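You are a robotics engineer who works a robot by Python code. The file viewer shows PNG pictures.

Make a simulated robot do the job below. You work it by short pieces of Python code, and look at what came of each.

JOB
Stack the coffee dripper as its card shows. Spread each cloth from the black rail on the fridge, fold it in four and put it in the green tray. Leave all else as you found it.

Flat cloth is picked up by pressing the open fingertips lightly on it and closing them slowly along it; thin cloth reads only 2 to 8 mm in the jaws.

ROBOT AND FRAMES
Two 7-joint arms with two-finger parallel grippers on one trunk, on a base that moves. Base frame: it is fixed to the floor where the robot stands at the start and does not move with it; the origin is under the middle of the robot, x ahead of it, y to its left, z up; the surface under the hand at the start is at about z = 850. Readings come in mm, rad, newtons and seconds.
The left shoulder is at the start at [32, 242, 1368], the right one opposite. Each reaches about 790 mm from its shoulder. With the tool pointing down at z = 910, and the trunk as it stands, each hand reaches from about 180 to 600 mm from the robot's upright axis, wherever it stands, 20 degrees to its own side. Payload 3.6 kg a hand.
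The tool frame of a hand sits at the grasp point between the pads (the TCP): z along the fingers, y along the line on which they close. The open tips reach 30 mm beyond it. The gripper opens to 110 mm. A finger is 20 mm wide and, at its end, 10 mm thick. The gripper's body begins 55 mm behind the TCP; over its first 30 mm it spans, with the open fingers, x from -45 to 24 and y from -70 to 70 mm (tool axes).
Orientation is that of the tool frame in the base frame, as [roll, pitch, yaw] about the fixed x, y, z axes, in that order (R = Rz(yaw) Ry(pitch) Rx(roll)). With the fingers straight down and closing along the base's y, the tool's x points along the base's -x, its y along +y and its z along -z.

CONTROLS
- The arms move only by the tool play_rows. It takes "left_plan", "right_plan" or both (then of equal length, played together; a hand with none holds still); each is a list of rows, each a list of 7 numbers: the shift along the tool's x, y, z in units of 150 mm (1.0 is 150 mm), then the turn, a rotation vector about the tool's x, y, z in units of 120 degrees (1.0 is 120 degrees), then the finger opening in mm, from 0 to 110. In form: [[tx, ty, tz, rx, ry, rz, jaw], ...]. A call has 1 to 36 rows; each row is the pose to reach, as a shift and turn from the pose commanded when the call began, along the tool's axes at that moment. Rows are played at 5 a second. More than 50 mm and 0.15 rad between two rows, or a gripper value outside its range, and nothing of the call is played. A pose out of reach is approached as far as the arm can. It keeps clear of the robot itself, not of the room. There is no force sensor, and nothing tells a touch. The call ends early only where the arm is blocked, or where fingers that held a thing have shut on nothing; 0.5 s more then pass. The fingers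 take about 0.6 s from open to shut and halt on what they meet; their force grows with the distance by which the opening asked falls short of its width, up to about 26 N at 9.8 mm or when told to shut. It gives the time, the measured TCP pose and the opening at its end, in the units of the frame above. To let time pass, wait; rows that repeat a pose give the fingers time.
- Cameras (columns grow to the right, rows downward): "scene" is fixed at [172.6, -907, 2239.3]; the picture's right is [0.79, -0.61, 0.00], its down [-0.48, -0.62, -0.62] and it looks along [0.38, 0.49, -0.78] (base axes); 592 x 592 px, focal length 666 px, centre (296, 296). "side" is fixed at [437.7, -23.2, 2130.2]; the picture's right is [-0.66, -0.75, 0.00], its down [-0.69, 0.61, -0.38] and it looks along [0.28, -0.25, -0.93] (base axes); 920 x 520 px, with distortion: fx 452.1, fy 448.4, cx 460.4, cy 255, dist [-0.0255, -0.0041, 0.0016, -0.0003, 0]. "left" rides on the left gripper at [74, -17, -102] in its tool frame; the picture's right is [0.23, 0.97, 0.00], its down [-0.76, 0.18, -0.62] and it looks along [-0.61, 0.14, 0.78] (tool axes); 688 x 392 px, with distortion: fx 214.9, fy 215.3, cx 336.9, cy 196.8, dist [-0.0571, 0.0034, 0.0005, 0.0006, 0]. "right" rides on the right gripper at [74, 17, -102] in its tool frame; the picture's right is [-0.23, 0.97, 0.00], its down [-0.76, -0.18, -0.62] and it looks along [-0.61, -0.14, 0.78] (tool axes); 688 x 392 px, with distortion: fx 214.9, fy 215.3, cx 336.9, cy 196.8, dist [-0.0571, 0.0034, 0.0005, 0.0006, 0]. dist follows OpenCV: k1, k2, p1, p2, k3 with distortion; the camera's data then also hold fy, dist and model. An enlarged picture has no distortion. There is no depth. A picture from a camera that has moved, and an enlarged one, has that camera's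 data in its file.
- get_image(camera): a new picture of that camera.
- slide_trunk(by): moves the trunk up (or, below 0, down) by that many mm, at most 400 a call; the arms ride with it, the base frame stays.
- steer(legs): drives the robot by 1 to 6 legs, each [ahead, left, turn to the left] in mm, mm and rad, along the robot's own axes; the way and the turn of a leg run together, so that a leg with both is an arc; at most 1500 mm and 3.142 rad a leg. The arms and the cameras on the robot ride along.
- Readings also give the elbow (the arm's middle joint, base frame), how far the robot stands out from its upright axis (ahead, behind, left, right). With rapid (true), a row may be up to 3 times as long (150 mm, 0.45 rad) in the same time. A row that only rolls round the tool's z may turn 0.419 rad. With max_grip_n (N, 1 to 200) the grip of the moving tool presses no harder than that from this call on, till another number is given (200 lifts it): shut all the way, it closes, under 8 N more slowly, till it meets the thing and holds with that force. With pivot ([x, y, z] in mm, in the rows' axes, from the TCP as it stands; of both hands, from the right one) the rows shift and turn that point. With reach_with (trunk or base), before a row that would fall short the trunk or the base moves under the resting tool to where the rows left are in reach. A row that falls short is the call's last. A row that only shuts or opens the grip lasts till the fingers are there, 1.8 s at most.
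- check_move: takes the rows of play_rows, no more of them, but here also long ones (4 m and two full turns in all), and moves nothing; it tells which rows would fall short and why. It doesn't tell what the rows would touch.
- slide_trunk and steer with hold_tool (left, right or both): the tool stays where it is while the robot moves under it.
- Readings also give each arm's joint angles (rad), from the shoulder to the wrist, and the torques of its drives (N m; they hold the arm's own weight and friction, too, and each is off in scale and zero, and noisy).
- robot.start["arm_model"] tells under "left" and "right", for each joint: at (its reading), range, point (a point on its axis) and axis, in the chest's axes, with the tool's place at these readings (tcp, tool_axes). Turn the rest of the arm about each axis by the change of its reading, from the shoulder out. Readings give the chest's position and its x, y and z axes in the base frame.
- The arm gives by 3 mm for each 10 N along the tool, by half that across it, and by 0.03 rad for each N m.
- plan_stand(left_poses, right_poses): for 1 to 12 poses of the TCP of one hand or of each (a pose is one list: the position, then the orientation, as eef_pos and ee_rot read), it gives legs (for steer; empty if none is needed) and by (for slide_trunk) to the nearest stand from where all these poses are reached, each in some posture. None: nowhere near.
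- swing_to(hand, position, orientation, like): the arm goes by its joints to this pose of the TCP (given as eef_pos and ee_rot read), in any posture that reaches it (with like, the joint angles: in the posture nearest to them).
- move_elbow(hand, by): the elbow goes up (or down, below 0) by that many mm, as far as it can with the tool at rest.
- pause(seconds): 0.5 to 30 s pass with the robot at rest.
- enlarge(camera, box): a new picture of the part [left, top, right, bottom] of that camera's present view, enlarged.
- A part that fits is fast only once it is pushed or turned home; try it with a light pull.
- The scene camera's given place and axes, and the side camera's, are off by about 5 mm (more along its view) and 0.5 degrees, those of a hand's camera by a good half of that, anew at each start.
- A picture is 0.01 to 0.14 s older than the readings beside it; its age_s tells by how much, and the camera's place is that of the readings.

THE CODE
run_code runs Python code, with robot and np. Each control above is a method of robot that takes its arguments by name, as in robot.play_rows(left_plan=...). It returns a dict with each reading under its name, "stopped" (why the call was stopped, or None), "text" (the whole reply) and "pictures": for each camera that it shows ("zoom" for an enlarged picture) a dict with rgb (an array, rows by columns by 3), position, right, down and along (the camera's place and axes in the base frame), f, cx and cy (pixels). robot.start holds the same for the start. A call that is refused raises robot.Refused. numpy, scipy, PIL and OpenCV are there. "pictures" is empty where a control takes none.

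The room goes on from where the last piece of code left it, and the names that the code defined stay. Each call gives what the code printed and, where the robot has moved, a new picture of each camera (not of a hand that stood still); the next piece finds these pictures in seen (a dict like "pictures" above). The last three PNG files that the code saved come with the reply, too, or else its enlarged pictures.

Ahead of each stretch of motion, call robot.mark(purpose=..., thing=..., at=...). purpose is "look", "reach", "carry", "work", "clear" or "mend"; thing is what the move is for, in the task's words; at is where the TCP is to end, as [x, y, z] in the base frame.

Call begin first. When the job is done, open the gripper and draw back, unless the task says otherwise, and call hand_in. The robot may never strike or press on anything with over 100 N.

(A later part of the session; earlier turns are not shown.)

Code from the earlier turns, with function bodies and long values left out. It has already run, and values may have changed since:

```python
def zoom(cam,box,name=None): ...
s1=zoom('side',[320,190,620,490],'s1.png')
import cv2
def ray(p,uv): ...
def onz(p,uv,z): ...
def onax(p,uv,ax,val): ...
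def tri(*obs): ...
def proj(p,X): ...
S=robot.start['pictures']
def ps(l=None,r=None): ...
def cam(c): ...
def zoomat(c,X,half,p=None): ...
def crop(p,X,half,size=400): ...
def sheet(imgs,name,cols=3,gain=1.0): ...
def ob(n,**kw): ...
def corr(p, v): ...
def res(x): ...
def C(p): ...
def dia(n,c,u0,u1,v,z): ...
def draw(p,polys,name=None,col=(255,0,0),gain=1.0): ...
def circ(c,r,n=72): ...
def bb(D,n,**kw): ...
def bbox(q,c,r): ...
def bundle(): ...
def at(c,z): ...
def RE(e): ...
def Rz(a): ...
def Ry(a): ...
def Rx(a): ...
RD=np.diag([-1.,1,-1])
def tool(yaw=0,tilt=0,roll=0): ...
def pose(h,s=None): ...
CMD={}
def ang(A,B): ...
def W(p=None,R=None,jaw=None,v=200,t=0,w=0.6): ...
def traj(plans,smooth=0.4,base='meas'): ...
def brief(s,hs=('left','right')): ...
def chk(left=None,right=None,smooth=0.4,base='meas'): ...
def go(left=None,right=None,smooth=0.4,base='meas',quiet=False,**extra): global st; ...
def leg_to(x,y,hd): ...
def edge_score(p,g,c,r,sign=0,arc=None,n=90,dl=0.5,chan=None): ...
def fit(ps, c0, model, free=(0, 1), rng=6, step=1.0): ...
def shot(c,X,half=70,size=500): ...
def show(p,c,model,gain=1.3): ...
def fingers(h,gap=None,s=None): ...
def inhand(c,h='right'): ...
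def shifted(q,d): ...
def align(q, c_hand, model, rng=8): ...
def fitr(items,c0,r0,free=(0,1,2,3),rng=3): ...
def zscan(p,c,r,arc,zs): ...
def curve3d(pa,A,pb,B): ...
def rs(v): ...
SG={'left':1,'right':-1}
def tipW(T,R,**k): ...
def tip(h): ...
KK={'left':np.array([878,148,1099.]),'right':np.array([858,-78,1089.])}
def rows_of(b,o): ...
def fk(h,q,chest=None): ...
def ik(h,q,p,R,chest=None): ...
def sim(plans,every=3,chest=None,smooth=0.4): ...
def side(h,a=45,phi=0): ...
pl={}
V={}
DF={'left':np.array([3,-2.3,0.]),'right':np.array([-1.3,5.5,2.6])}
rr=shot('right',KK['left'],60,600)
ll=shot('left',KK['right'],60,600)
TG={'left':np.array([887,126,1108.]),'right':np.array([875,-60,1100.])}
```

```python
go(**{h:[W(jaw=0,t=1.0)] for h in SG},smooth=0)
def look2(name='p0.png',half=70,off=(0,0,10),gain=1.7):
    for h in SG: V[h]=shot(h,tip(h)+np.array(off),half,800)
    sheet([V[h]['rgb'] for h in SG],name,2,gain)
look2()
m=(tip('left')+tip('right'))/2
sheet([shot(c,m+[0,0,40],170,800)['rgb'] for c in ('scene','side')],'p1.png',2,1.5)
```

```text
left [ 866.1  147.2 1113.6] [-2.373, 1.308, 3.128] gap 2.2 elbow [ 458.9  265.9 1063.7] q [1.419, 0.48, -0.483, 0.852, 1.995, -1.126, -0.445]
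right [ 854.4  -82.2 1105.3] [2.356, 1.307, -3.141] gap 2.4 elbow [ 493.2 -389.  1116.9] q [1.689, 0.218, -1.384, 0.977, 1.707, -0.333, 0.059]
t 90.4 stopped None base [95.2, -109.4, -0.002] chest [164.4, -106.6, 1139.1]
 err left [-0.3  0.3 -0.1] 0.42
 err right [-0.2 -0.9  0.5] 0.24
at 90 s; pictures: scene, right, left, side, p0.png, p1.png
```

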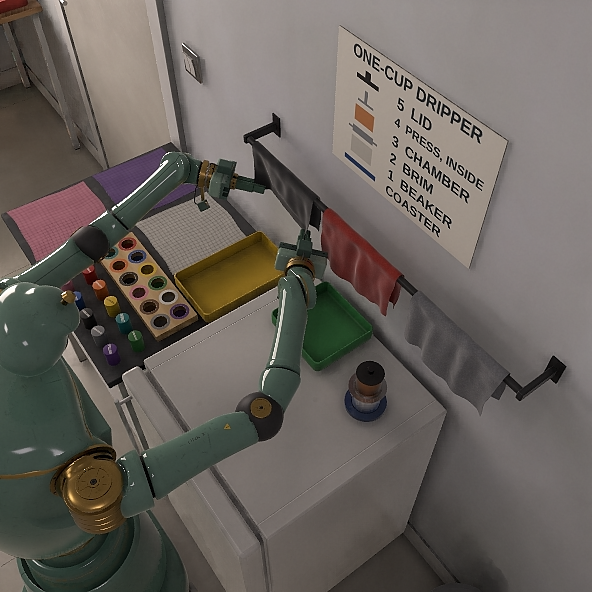

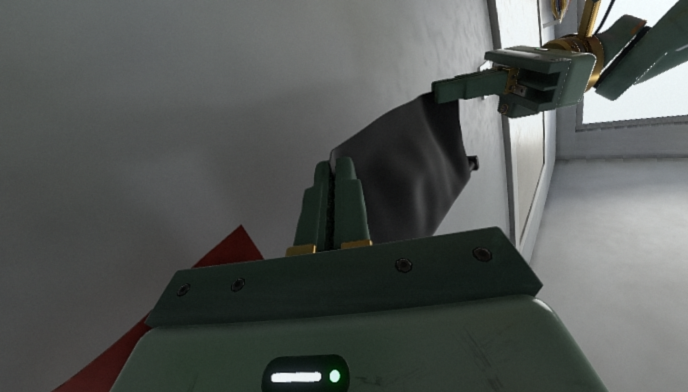

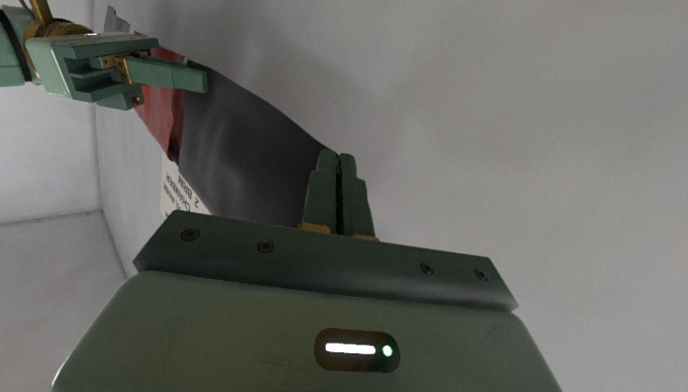

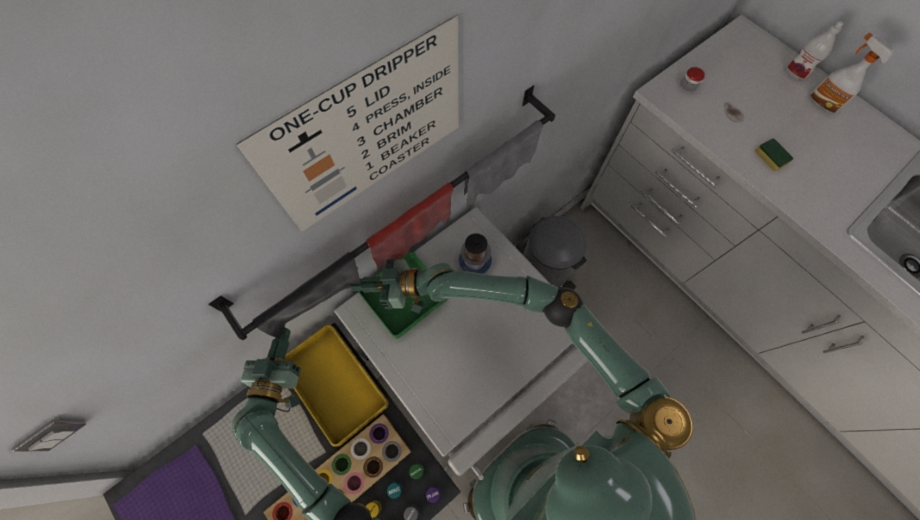

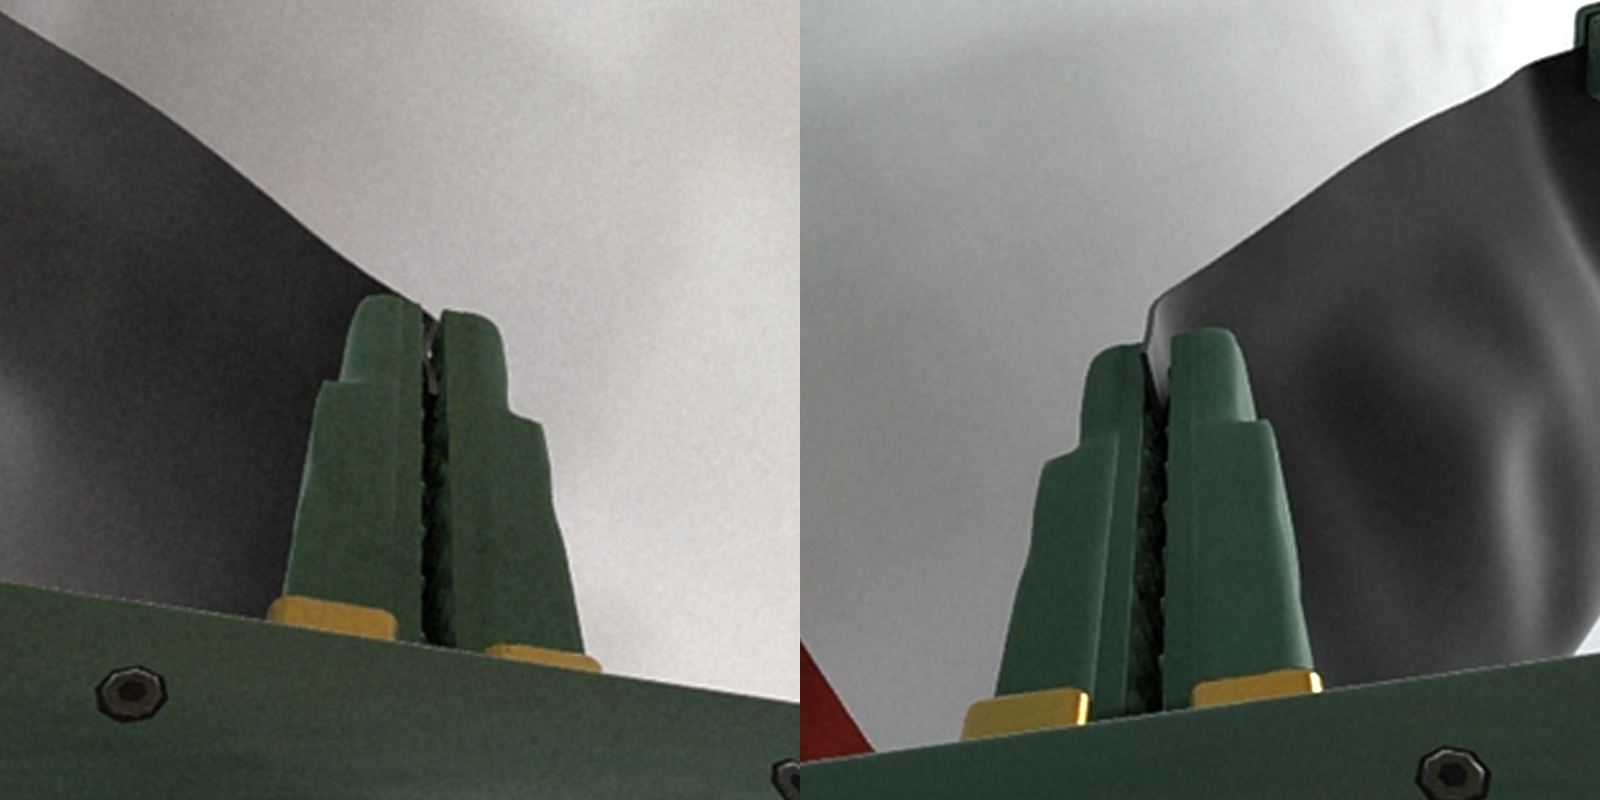

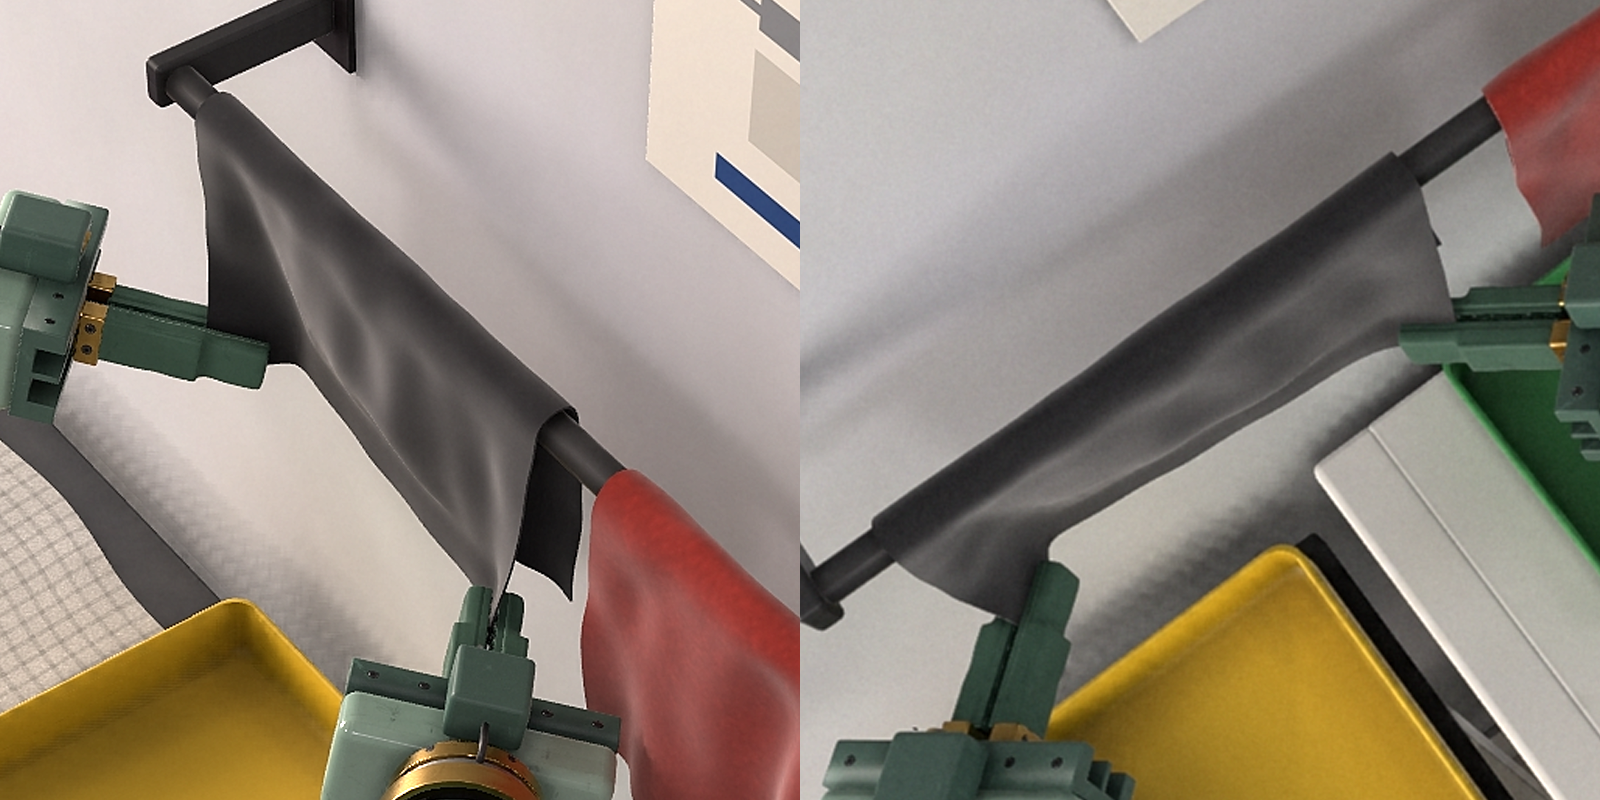

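```python
def pair(x,yc,z,wid,a,phi,yaw=0,**k):
    return {h:tipW(np.array([x,yc,z])+Rz(yaw)@np.array([0,SG[h]*wid/2,0]),Rz(yaw)@side(h,a,phi),**k) for h in SG}
def seq(*ps): return {h:[p[h] for p in ps] for h in SG}
robot.mark(purpose='carry',thing='black cloth',at=[450,-110,895])
go(**seq(pair(815,33,1125,186,45,25,yaw=-3,v=110),pair(755,33,1195,186,45,42,yaw=-2,v=130),pair(725,30,1275,186,45,55,yaw=-2,v=130)))
look2(half=110,off=(40,0,0))
m=(tip('left')+tip('right'))/2
sheet([shot(c,m+[70,0,-30],200,800)['rgb'] for c in ('scene','side')],'p1.png',2,1.5)
```

```text
left [ 716.9  145.7 1292.9] [-2.355, 0.616, 3.101] gap 1.9 elbow [ 433.  311. 1206.] q [1.96, 0.67, -0.852, 1.021, 2.478, -1.936, 0.866]
right [ 708.   -83.3 1291.3] [2.351, 0.616, 3.102] gap 2.4 elbow [ 454.9 -414.  1275.2] q [2.215, 0.298, -1.414, 1.173, 2.253, -1.213, 1.08]
t 93.6 stopped None base [95.2, -109.4, -0.002] chest [163.6, -106.8, 1140.8]
 err left [0.1 1.1 0.5] 0.47
 err right [-0.9  0.4 -1.1] 0.39
at 94 s; pictures: scene, right, left, side, p0.png, p1.png
```

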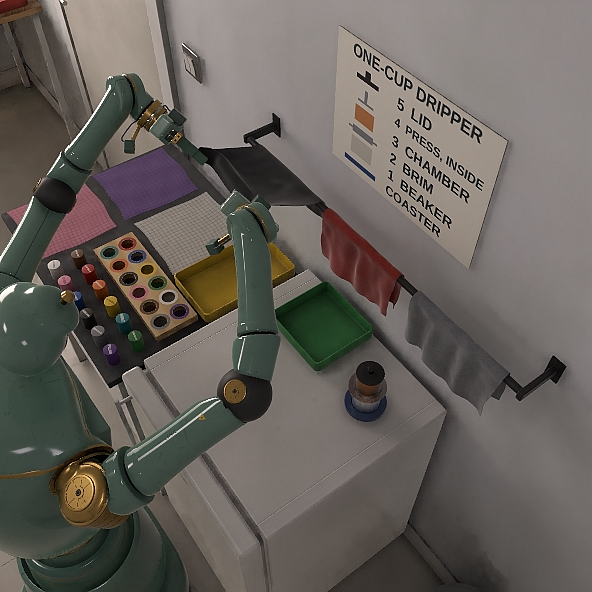

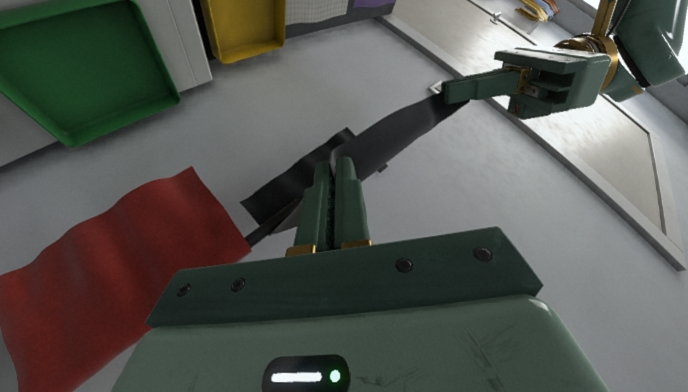

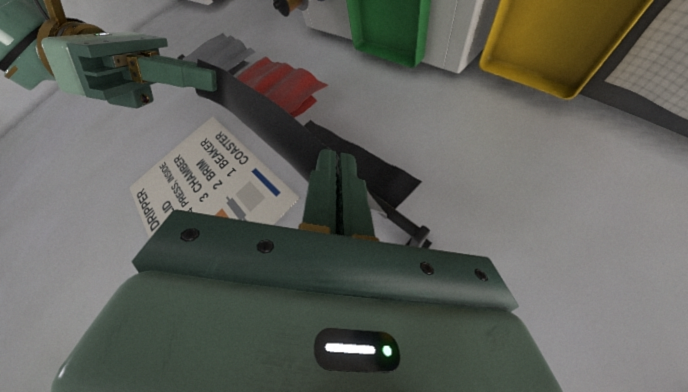

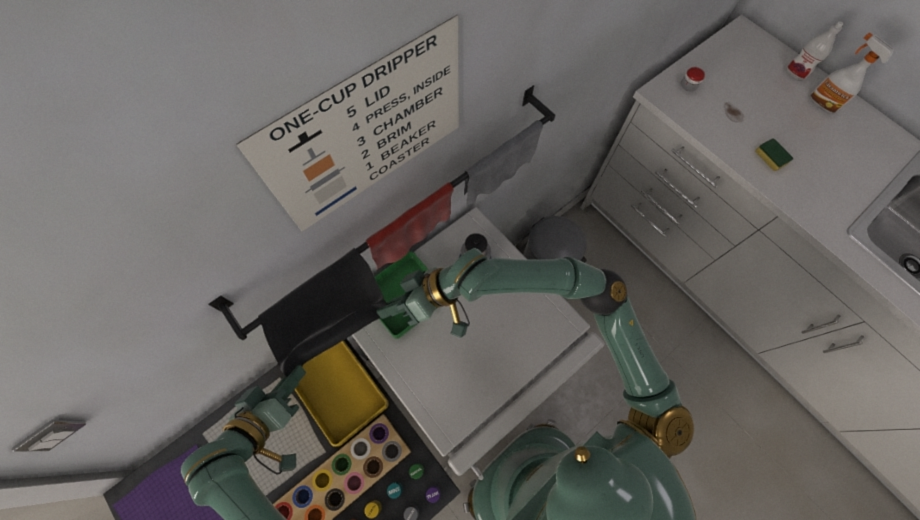

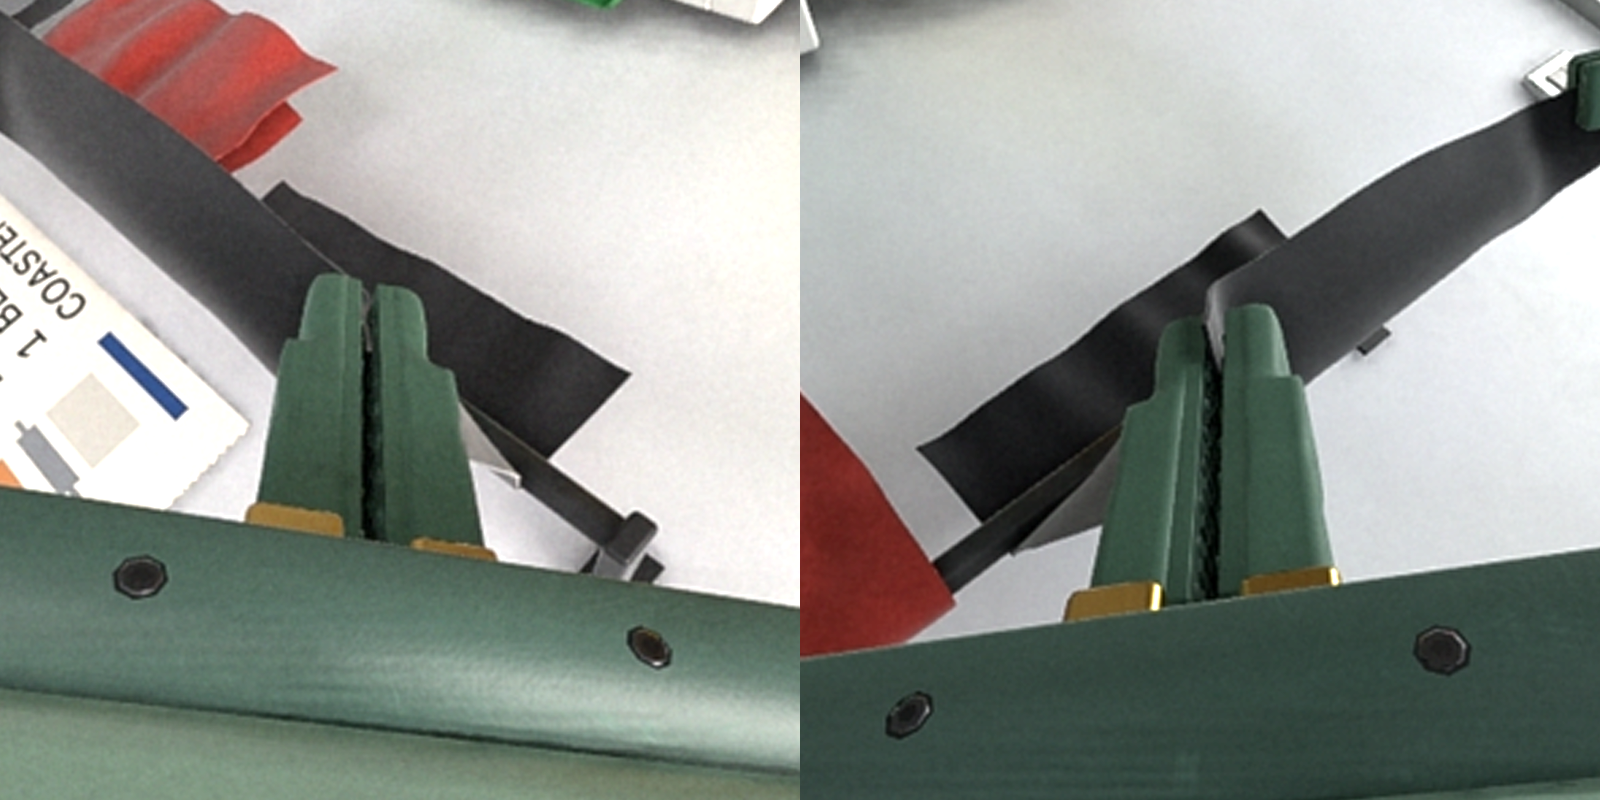

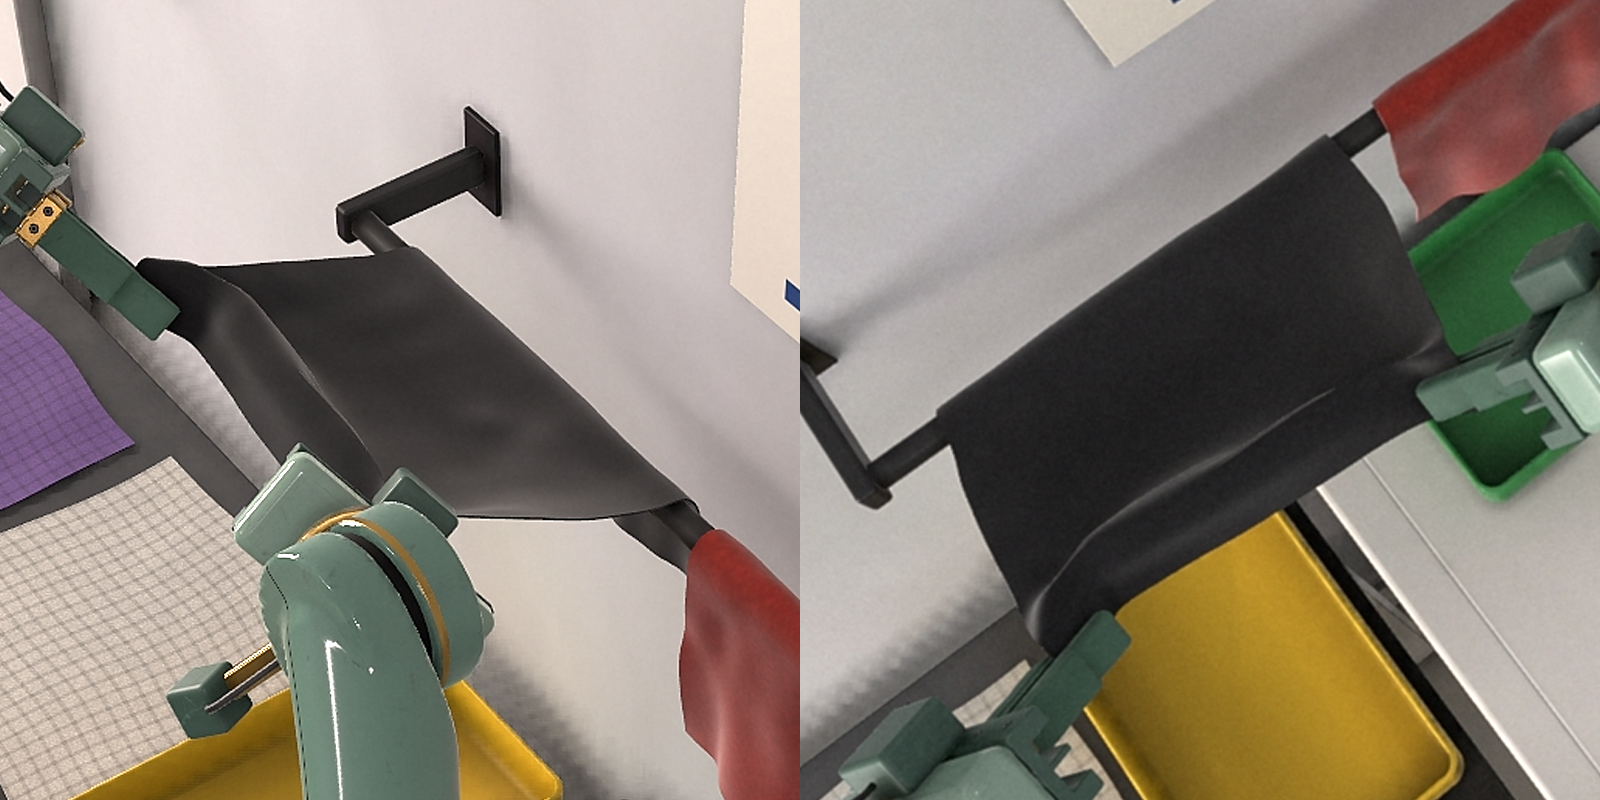

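```python
pl=seq(pair(690,28,1345,186,45,68,yaw=-2,v=100),pair(645,15,1370,186,43,78,yaw=-2,v=100),pair(640,-70,1290,187,40,85,yaw=-2,v=170),pair(680,-125,1170,188,38,90,yaw=-2,v=170))
chk(**pl)
go(**pl)
m=(tip('left')+tip('right'))/2
HG={c:shot(c,m+[0,0,-130],220,800) for c in ('scene','side')}
sheet([HG[c]['rgb'] for c in HG],'p1.png',2,1.5)
```

```text
17 rows: left hand would fall short: row 7, 8, 9, 10, 11 (row 7: joint 5, 6 at its end (1 is at the shoulder); short by 5.0 mm and 0.017 rad; another posture of the arm reaches the last pose; with reach_with the robot looks for a place from which the rows are in reach)
left [ 663.9  134.2 1379.5] [-2.379, 0.286, 3.108] gap 1.9 elbow [ 432.   229.2 1303.1] q [2.274, 0.361, -0.611, 0.475, 2.862, -2.876, 1.695]
right [ 651.   -93.1 1383. ] [2.381, 0.274, 3.108] gap 2.4 elbow [ 434.9 -349.  1320.9] q [2.358, 0.084, -1.155, 0.688, 2.621, -1.909, 1.435]
t 95.8 stopped None base [95.3, -109.4, -0.002] chest [163.8, -106.7, 1140.2]
 err left [-20.  146.8 185.9] 17.34
 err right [-25.1 144.3 189.4] 16.66
at 97 s; pictures: scene, right, left, side, p1.png
```

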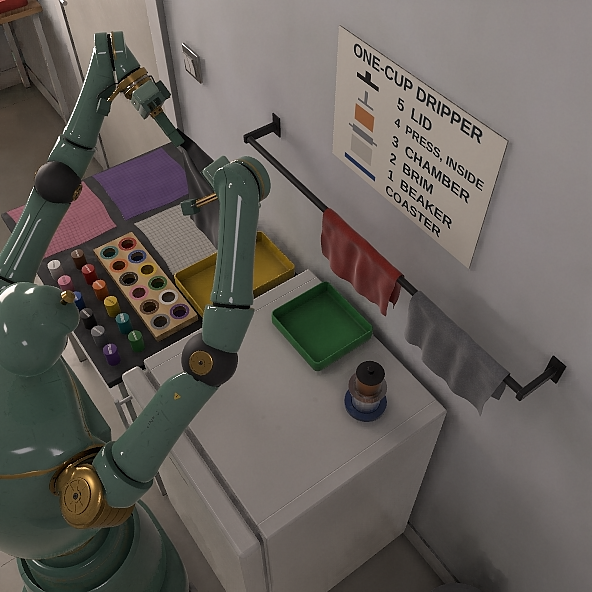

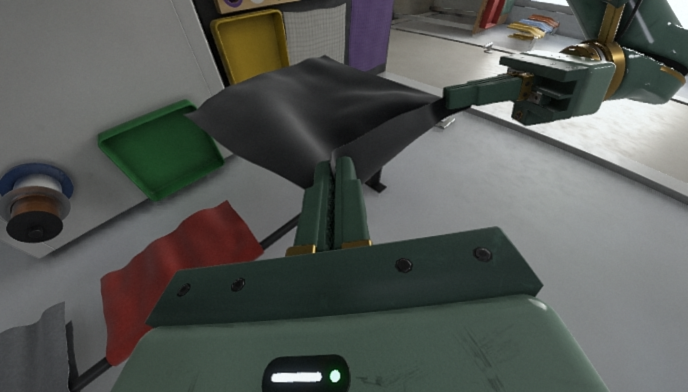

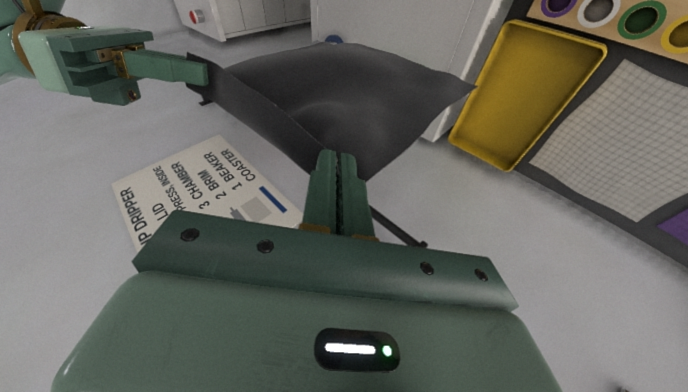

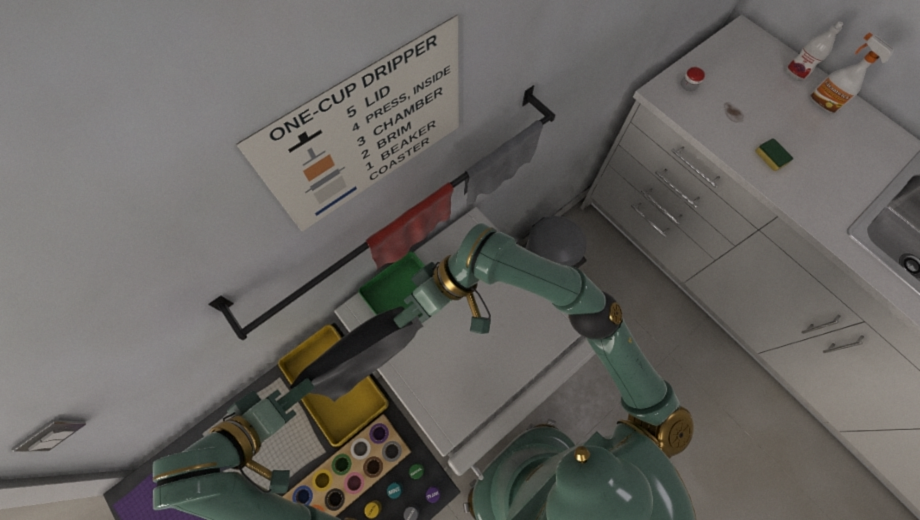

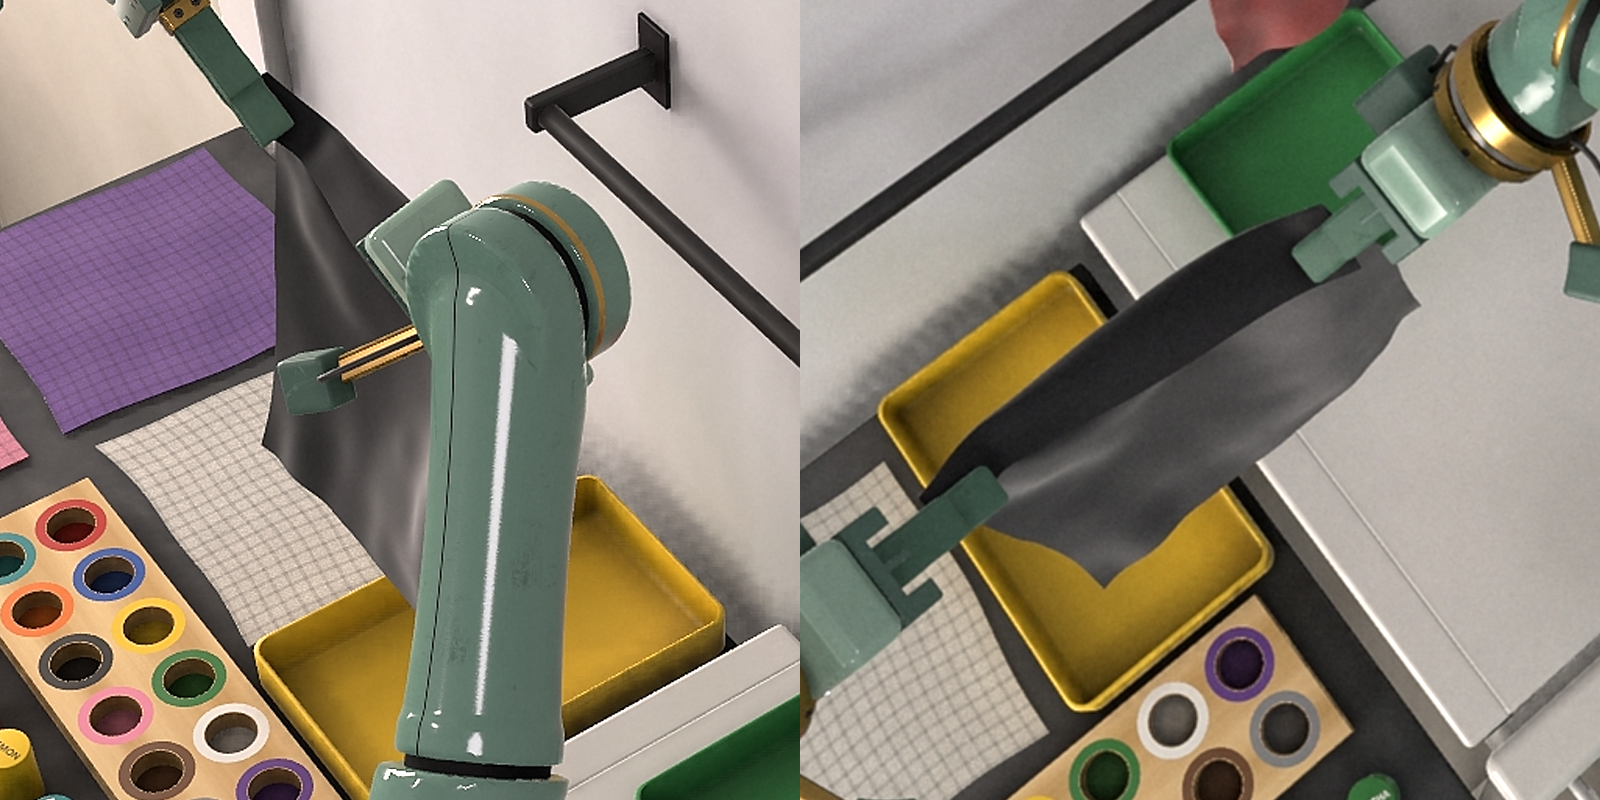

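```python
print(tri((HG['scene'],(263,445)),(HG['side'],(305,586))),tip('left'),tip('right'))
def ok(r): return 'every row is in reach' in r['text']
def sgo(left=None,right=None,smooth=0.4,base='meas',**k):
    r=chk(left,right,smooth,base)
    if not ok(r): raise RuntimeError('not in reach')
    return go(left,right,smooth,base,**k)
pl=seq(pair(665,-40,1290,187,42,72,yaw=-2,v=170),pair(700,-125,1140,188,38,82,yaw=-2,v=170))
lay=seq(pair(690,-125,1075,188,38,85,yaw=-2,v=110),pair(600,-125,965,188,38,88,yaw=-2,v=130),pair(500,-125,895,188,38,90,yaw=-2,v=130),pair(450,-125,872,188,38,90,yaw=-2,v=90))
chk(**{h:pl[h]+lay[h] for h in SG})
print('tray',[onz(C(s1),uv,886) for uv in ((335,252),(423,179),(361,106),(270,170))])
print('front',[onz(C(s1),uv,854) for uv in ((415,457),(664,236),(229,208),(469,30))])
```

```text
(array([ 644.5,  131.9, 1134. ]), array([4.5, 4.5])) [ 669.3  113.3 1358.7] [ 657.6  -72.6 1362.1]
27 rows: every row is in reach
tray [array([759.9, -65.3, 886. ]), array([ 757.4, -255.1,  886. ]), array([ 932.1, -262.4,  886. ]), array([944.3, -70.9, 886. ])]
front [array([441.1,  39.9, 854. ]), array([ 417.5, -498.1,  854. ]), array([949.4,  21.7, 854. ]), array([ 928.7, -519.8,  854. ])]
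at 100 s; pictures: scene, side
```

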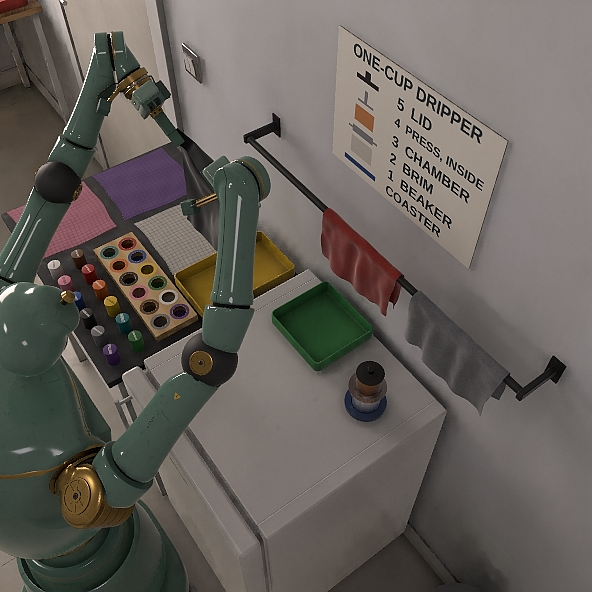

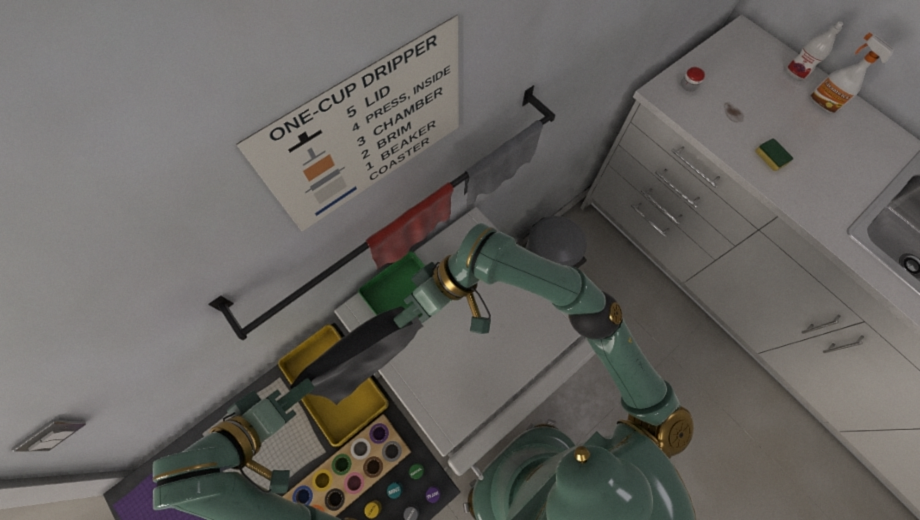

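```python
robot.mark(purpose='work',thing='black cloth (spread)',at=[468,-20,892])
pl=seq(pair(675,-45,1290,187,42,72,yaw=-2,v=150),pair(718,-130,1150,188,38,80,yaw=-2,v=150),pair(718,-130,1098,188,38,82,yaw=-2,v=70),
 pair(685,-130,1050,188,38,85,yaw=-2,v=90),pair(600,-130,962,188,38,88,yaw=-2,v=120),pair(515,-130,895,188,38,90,yaw=-2,v=120),pair(470,-130,869,188,38,90,yaw=-2,v=70))
sgo(**pl)
def top(c,cx=590,cy=-130,half=190,z=854,size=800,p=None):
    # rectified view of the fridge top: up is +x, left is +y
    p=p or C(zoomat(c,[cx,cy,z],half*1.45))
    u=(np.arange(size)-size/2)*2*half/size
    X=cx-u[:,None]+0*u[None,:];Y=cy-u[None,:]+0*u[:,None]
    uv=proj(p,np.stack([X.ravel(),Y.ravel(),np.full(X.size,z)],1)).reshape(size,size,2).astype(np.float32)
    im=cv2.remap(np.ascontiguousarray(p['rgb']),uv[...,0],uv[...,1],cv2.INTER_CUBIC)
    return im
def grid(im,cx=590,cy=-130,half=190,gain=1.5):
    im=np.ascontiguousarray(np.clip(im*float(gain),0,255).astype(np.uint8)); size=im.shape[0]; s=size/2/half
    for x in range(int(np.ceil((cx-half)/50))*50,int(cx+half),50):
        r=int(round(size/2-(x-cx)*s)); cv2.putText(im,str(x),(2,r+4),0,0.45,(255,255,0),1)
        for y in range(int(np.ceil((cy-half)/50))*50,int(cy+half),50):
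            cv2.drawMarker(im,(int(round(size/2-(y-cy)*s)),r),(0,255,255),cv2.MARKER_CROSS,7,1)
    for y in range(int(np.ceil((cy-half)/50))*50,int(cy+half),50): cv2.putText(im,str(y),(int(size/2-(y-cy)*s)-18,size-5),0,0.45,(255,255,0),1)
    return im
def tops(cx=590,cy=-130,half=190,name='t.png',cs=('scene','side'),gain=1.5,z=854):
    global TOPV; TOPV=(cx,cy,half)
    sheet([grid(top(c,cx,cy,half,z=z),cx,cy,half,gain) for c in cs],name,2)
def t2w(u,v):
    cx,cy,half=TOPV; u=u%800; v=v%800; return np.array([cx-(v-400)*half/400,cy-(u-400)*half/400])
tops()
look2(half=110,off=(40,0,0))
```

```text
32 rows: every row is in reach
left [473.6 -20.4 893.7] [-2.477, 0.0, 3.103] gap 1.9 elbow [317.9 291.  900.2] q [0.62, 0.576, -0.557, 2.257, 1.88, -1.939, 1.682]
right [ 465.1 -243.   892.6] [2.479, -0.005, 3.103] gap 2.4 elbow [ 321.8 -614.  1042.8] q [1.119, 1.093, -1.203, 2.321, 1.808, -1.166, 1.445]
t 106.6 stopped None base [95.2, -109.4, -0.002] chest [164.0, -107.0, 1139.3]
 err left [-0.3 -2.8  1.1] 0.23
 err right [-1.  -0.6 -0. ] 0.36
at 107 s; pictures: scene, right, left, side, t.png, p0.png
```

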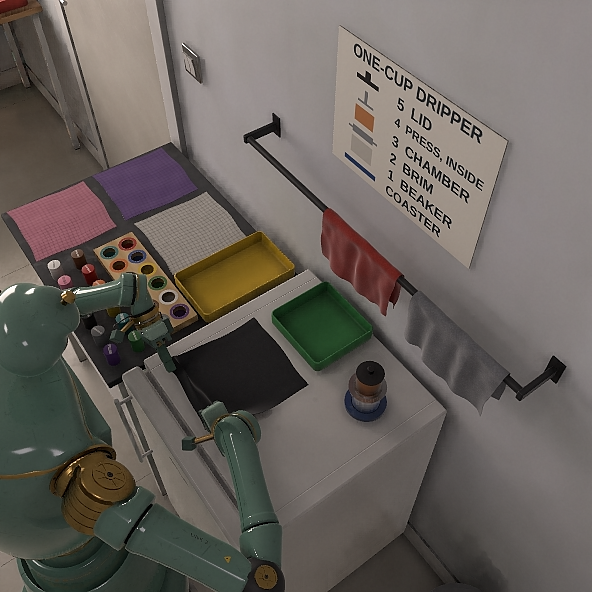

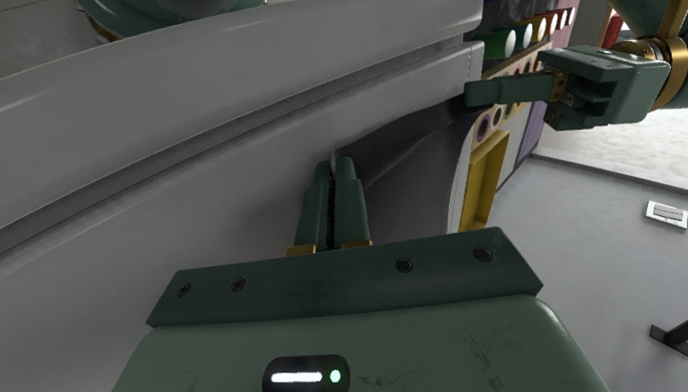

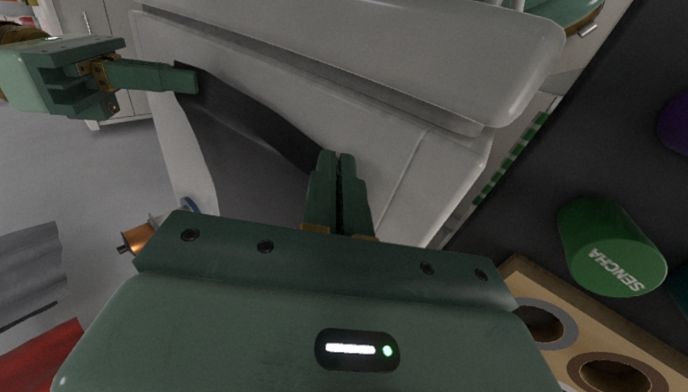

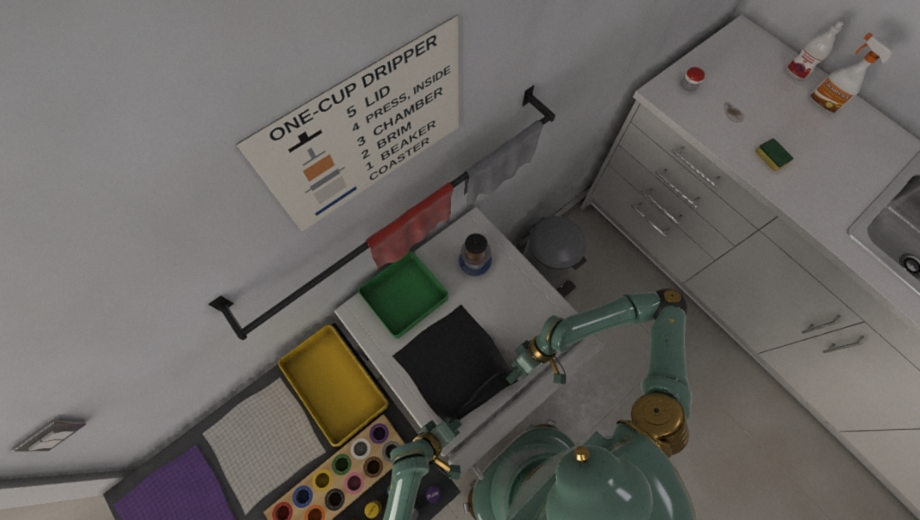

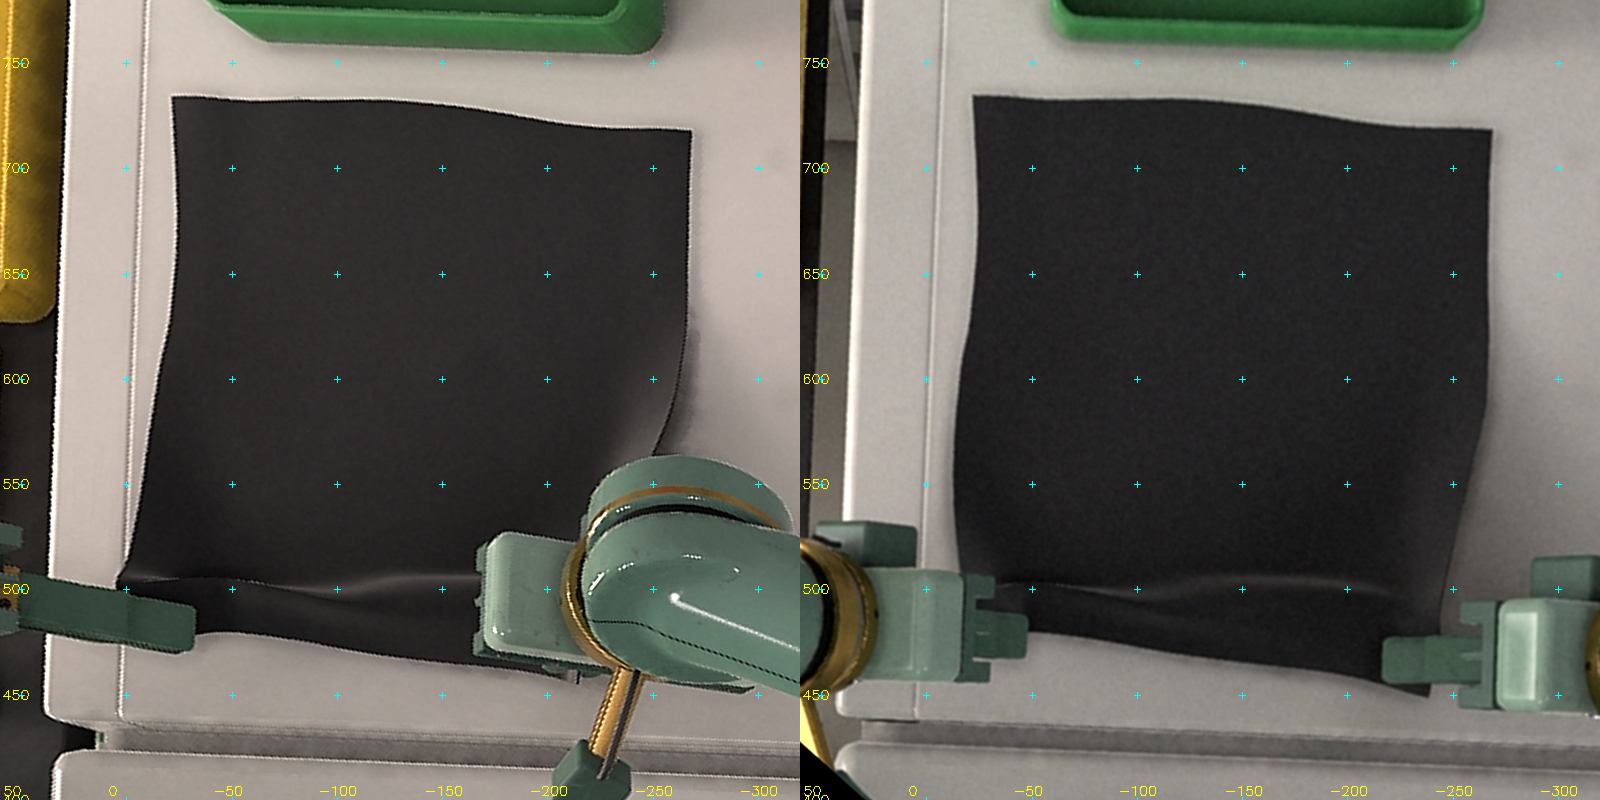

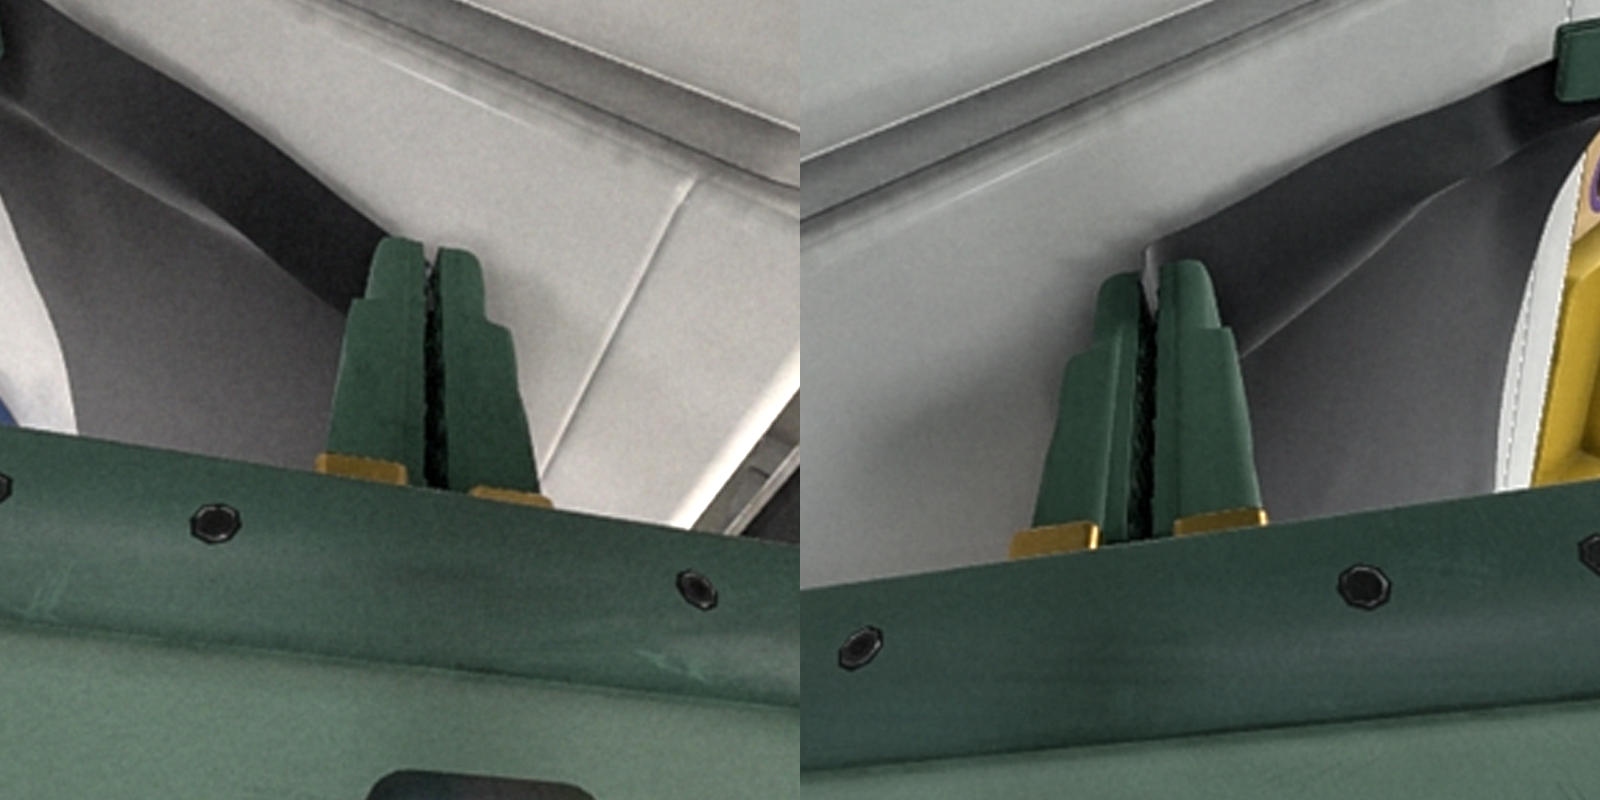

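```python
S0={c:C(dict(S[c],cam=c)) for c in S}
print('plum',tri((S0['scene'],(110,349)),(S0['side'],(433,496)),(S0['left'],(377,12))))
print('sencha',tri((S0['scene'],(135,336)),(S0['side'],(417,471)),(S0['left'],(367,45))))
print('white',tri((S0['scene'],(54,265)),(S0['left'],(497,61))))
print('table corner',tri((S0['scene'],(110,387)),(S0['side'],(460,490))))
```

```text
plum (array([388.7, 119.6, 856.5]), array([3.2, 1.9, 3.3]))
sencha (array([459. , 115. , 856.5]), array([1.7, 1.2, 2.9]))
white (array([403.3, 469.6, 853.5]), array([2.9, 2.9]))
table corner (array([348.1,  66.5, 786.5]), array([1.1, 1.1]))
at 107 s; pictures: none, as the robot has not moved
```

```python
st=robot.move_elbow(hand='left',by=160); CMD.clear(); brief(st,['left'])
sgo(**seq(pair(457,-131,868,191,38,90,yaw=-2,v=50)))
robot.mark(purpose='clear',thing='black cloth',at=[457,10,935])
go(**{h:[W(jaw=22,t=0.2)] for h in SG},smooth=0,quiet=True)
def downR(h,lean=0,tilt=0,yaw=0): return Rz(yaw)@Ry(-tilt)@Rx(-SG[h]*lean)@RD
print(np.degrees(ang(downR('left',38),side('left',38,90))))
sgo(**{h:[tipW(tip(h)+[0,SG[h]*30,6],pose(h)[1],v=60),tipW(tip(h)+[0,SG[h]*36,45],downR(h,20,0,-2),jaw=30,v=100)] for h in SG})
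tops()
look2(half=110,off=(40,0,-40))
```

```text
left [473.4 -19.5 893.4] [-2.473, -0.003, 3.103] gap 1.9 elbow [ 375.1  368.1 1053. ] q [1.332, 0.935, -1.426, 2.253, 1.777, -1.1, 1.484]
t 108.2 stopped None base [95.2, -109.4, -0.002] chest [163.7, -106.8, 1139.9]
4 rows: every row is in reach
left [460.8 -17.8 891.2] [-2.478, 0.002, 3.109] gap 1.9 elbow [ 369.   373.2 1052. ] q [1.314, 0.956, -1.433, 2.304, 1.724, -1.094, 1.527]
right [ 453.  -244.6  891.8] [2.48, 0.0, 3.11] gap 2.4 elbow [ 313.9 -618.  1044.9] q [1.1, 1.117, -1.204, 2.361, 1.778, -1.152, 1.452]
t 110.2 stopped None base [95.2, -109.4, -0.002] chest [163.7, -106.9, 1139.9]
 err left [-0.2 -0.7 -0.4] 0.18
 err right [-0.   0.3  0.2] 0.21
1.2734022758154056e-14
8 rows: every row is in reach
left [461.3  10.9 941.2] [-2.794, 0.0, 3.112] gap 29.0 elbow [ 402.2  358.  1110. ] q [1.635, 0.89, -1.492, 2.351, 1.986, -1.506, 1.862]
right [ 453.6 -272.9  941.2] [2.791, 0.007, 3.104] gap 29.3 elbow [ 350.1 -608.1 1085. ] q [1.419, 1.061, -1.253, 2.417, 2.023, -1.623, 1.838]
t 112.8 stopped None base [95.2, -109.4, -0.002] chest [163.7, -106.9, 1139.9]
 err left [0.6 0.1 0.5] 0.32
 err right [-0.1  0.  -0.3] 0.44
at 113 s; pictures: scene, right, left, side, t.png, p0.png
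```

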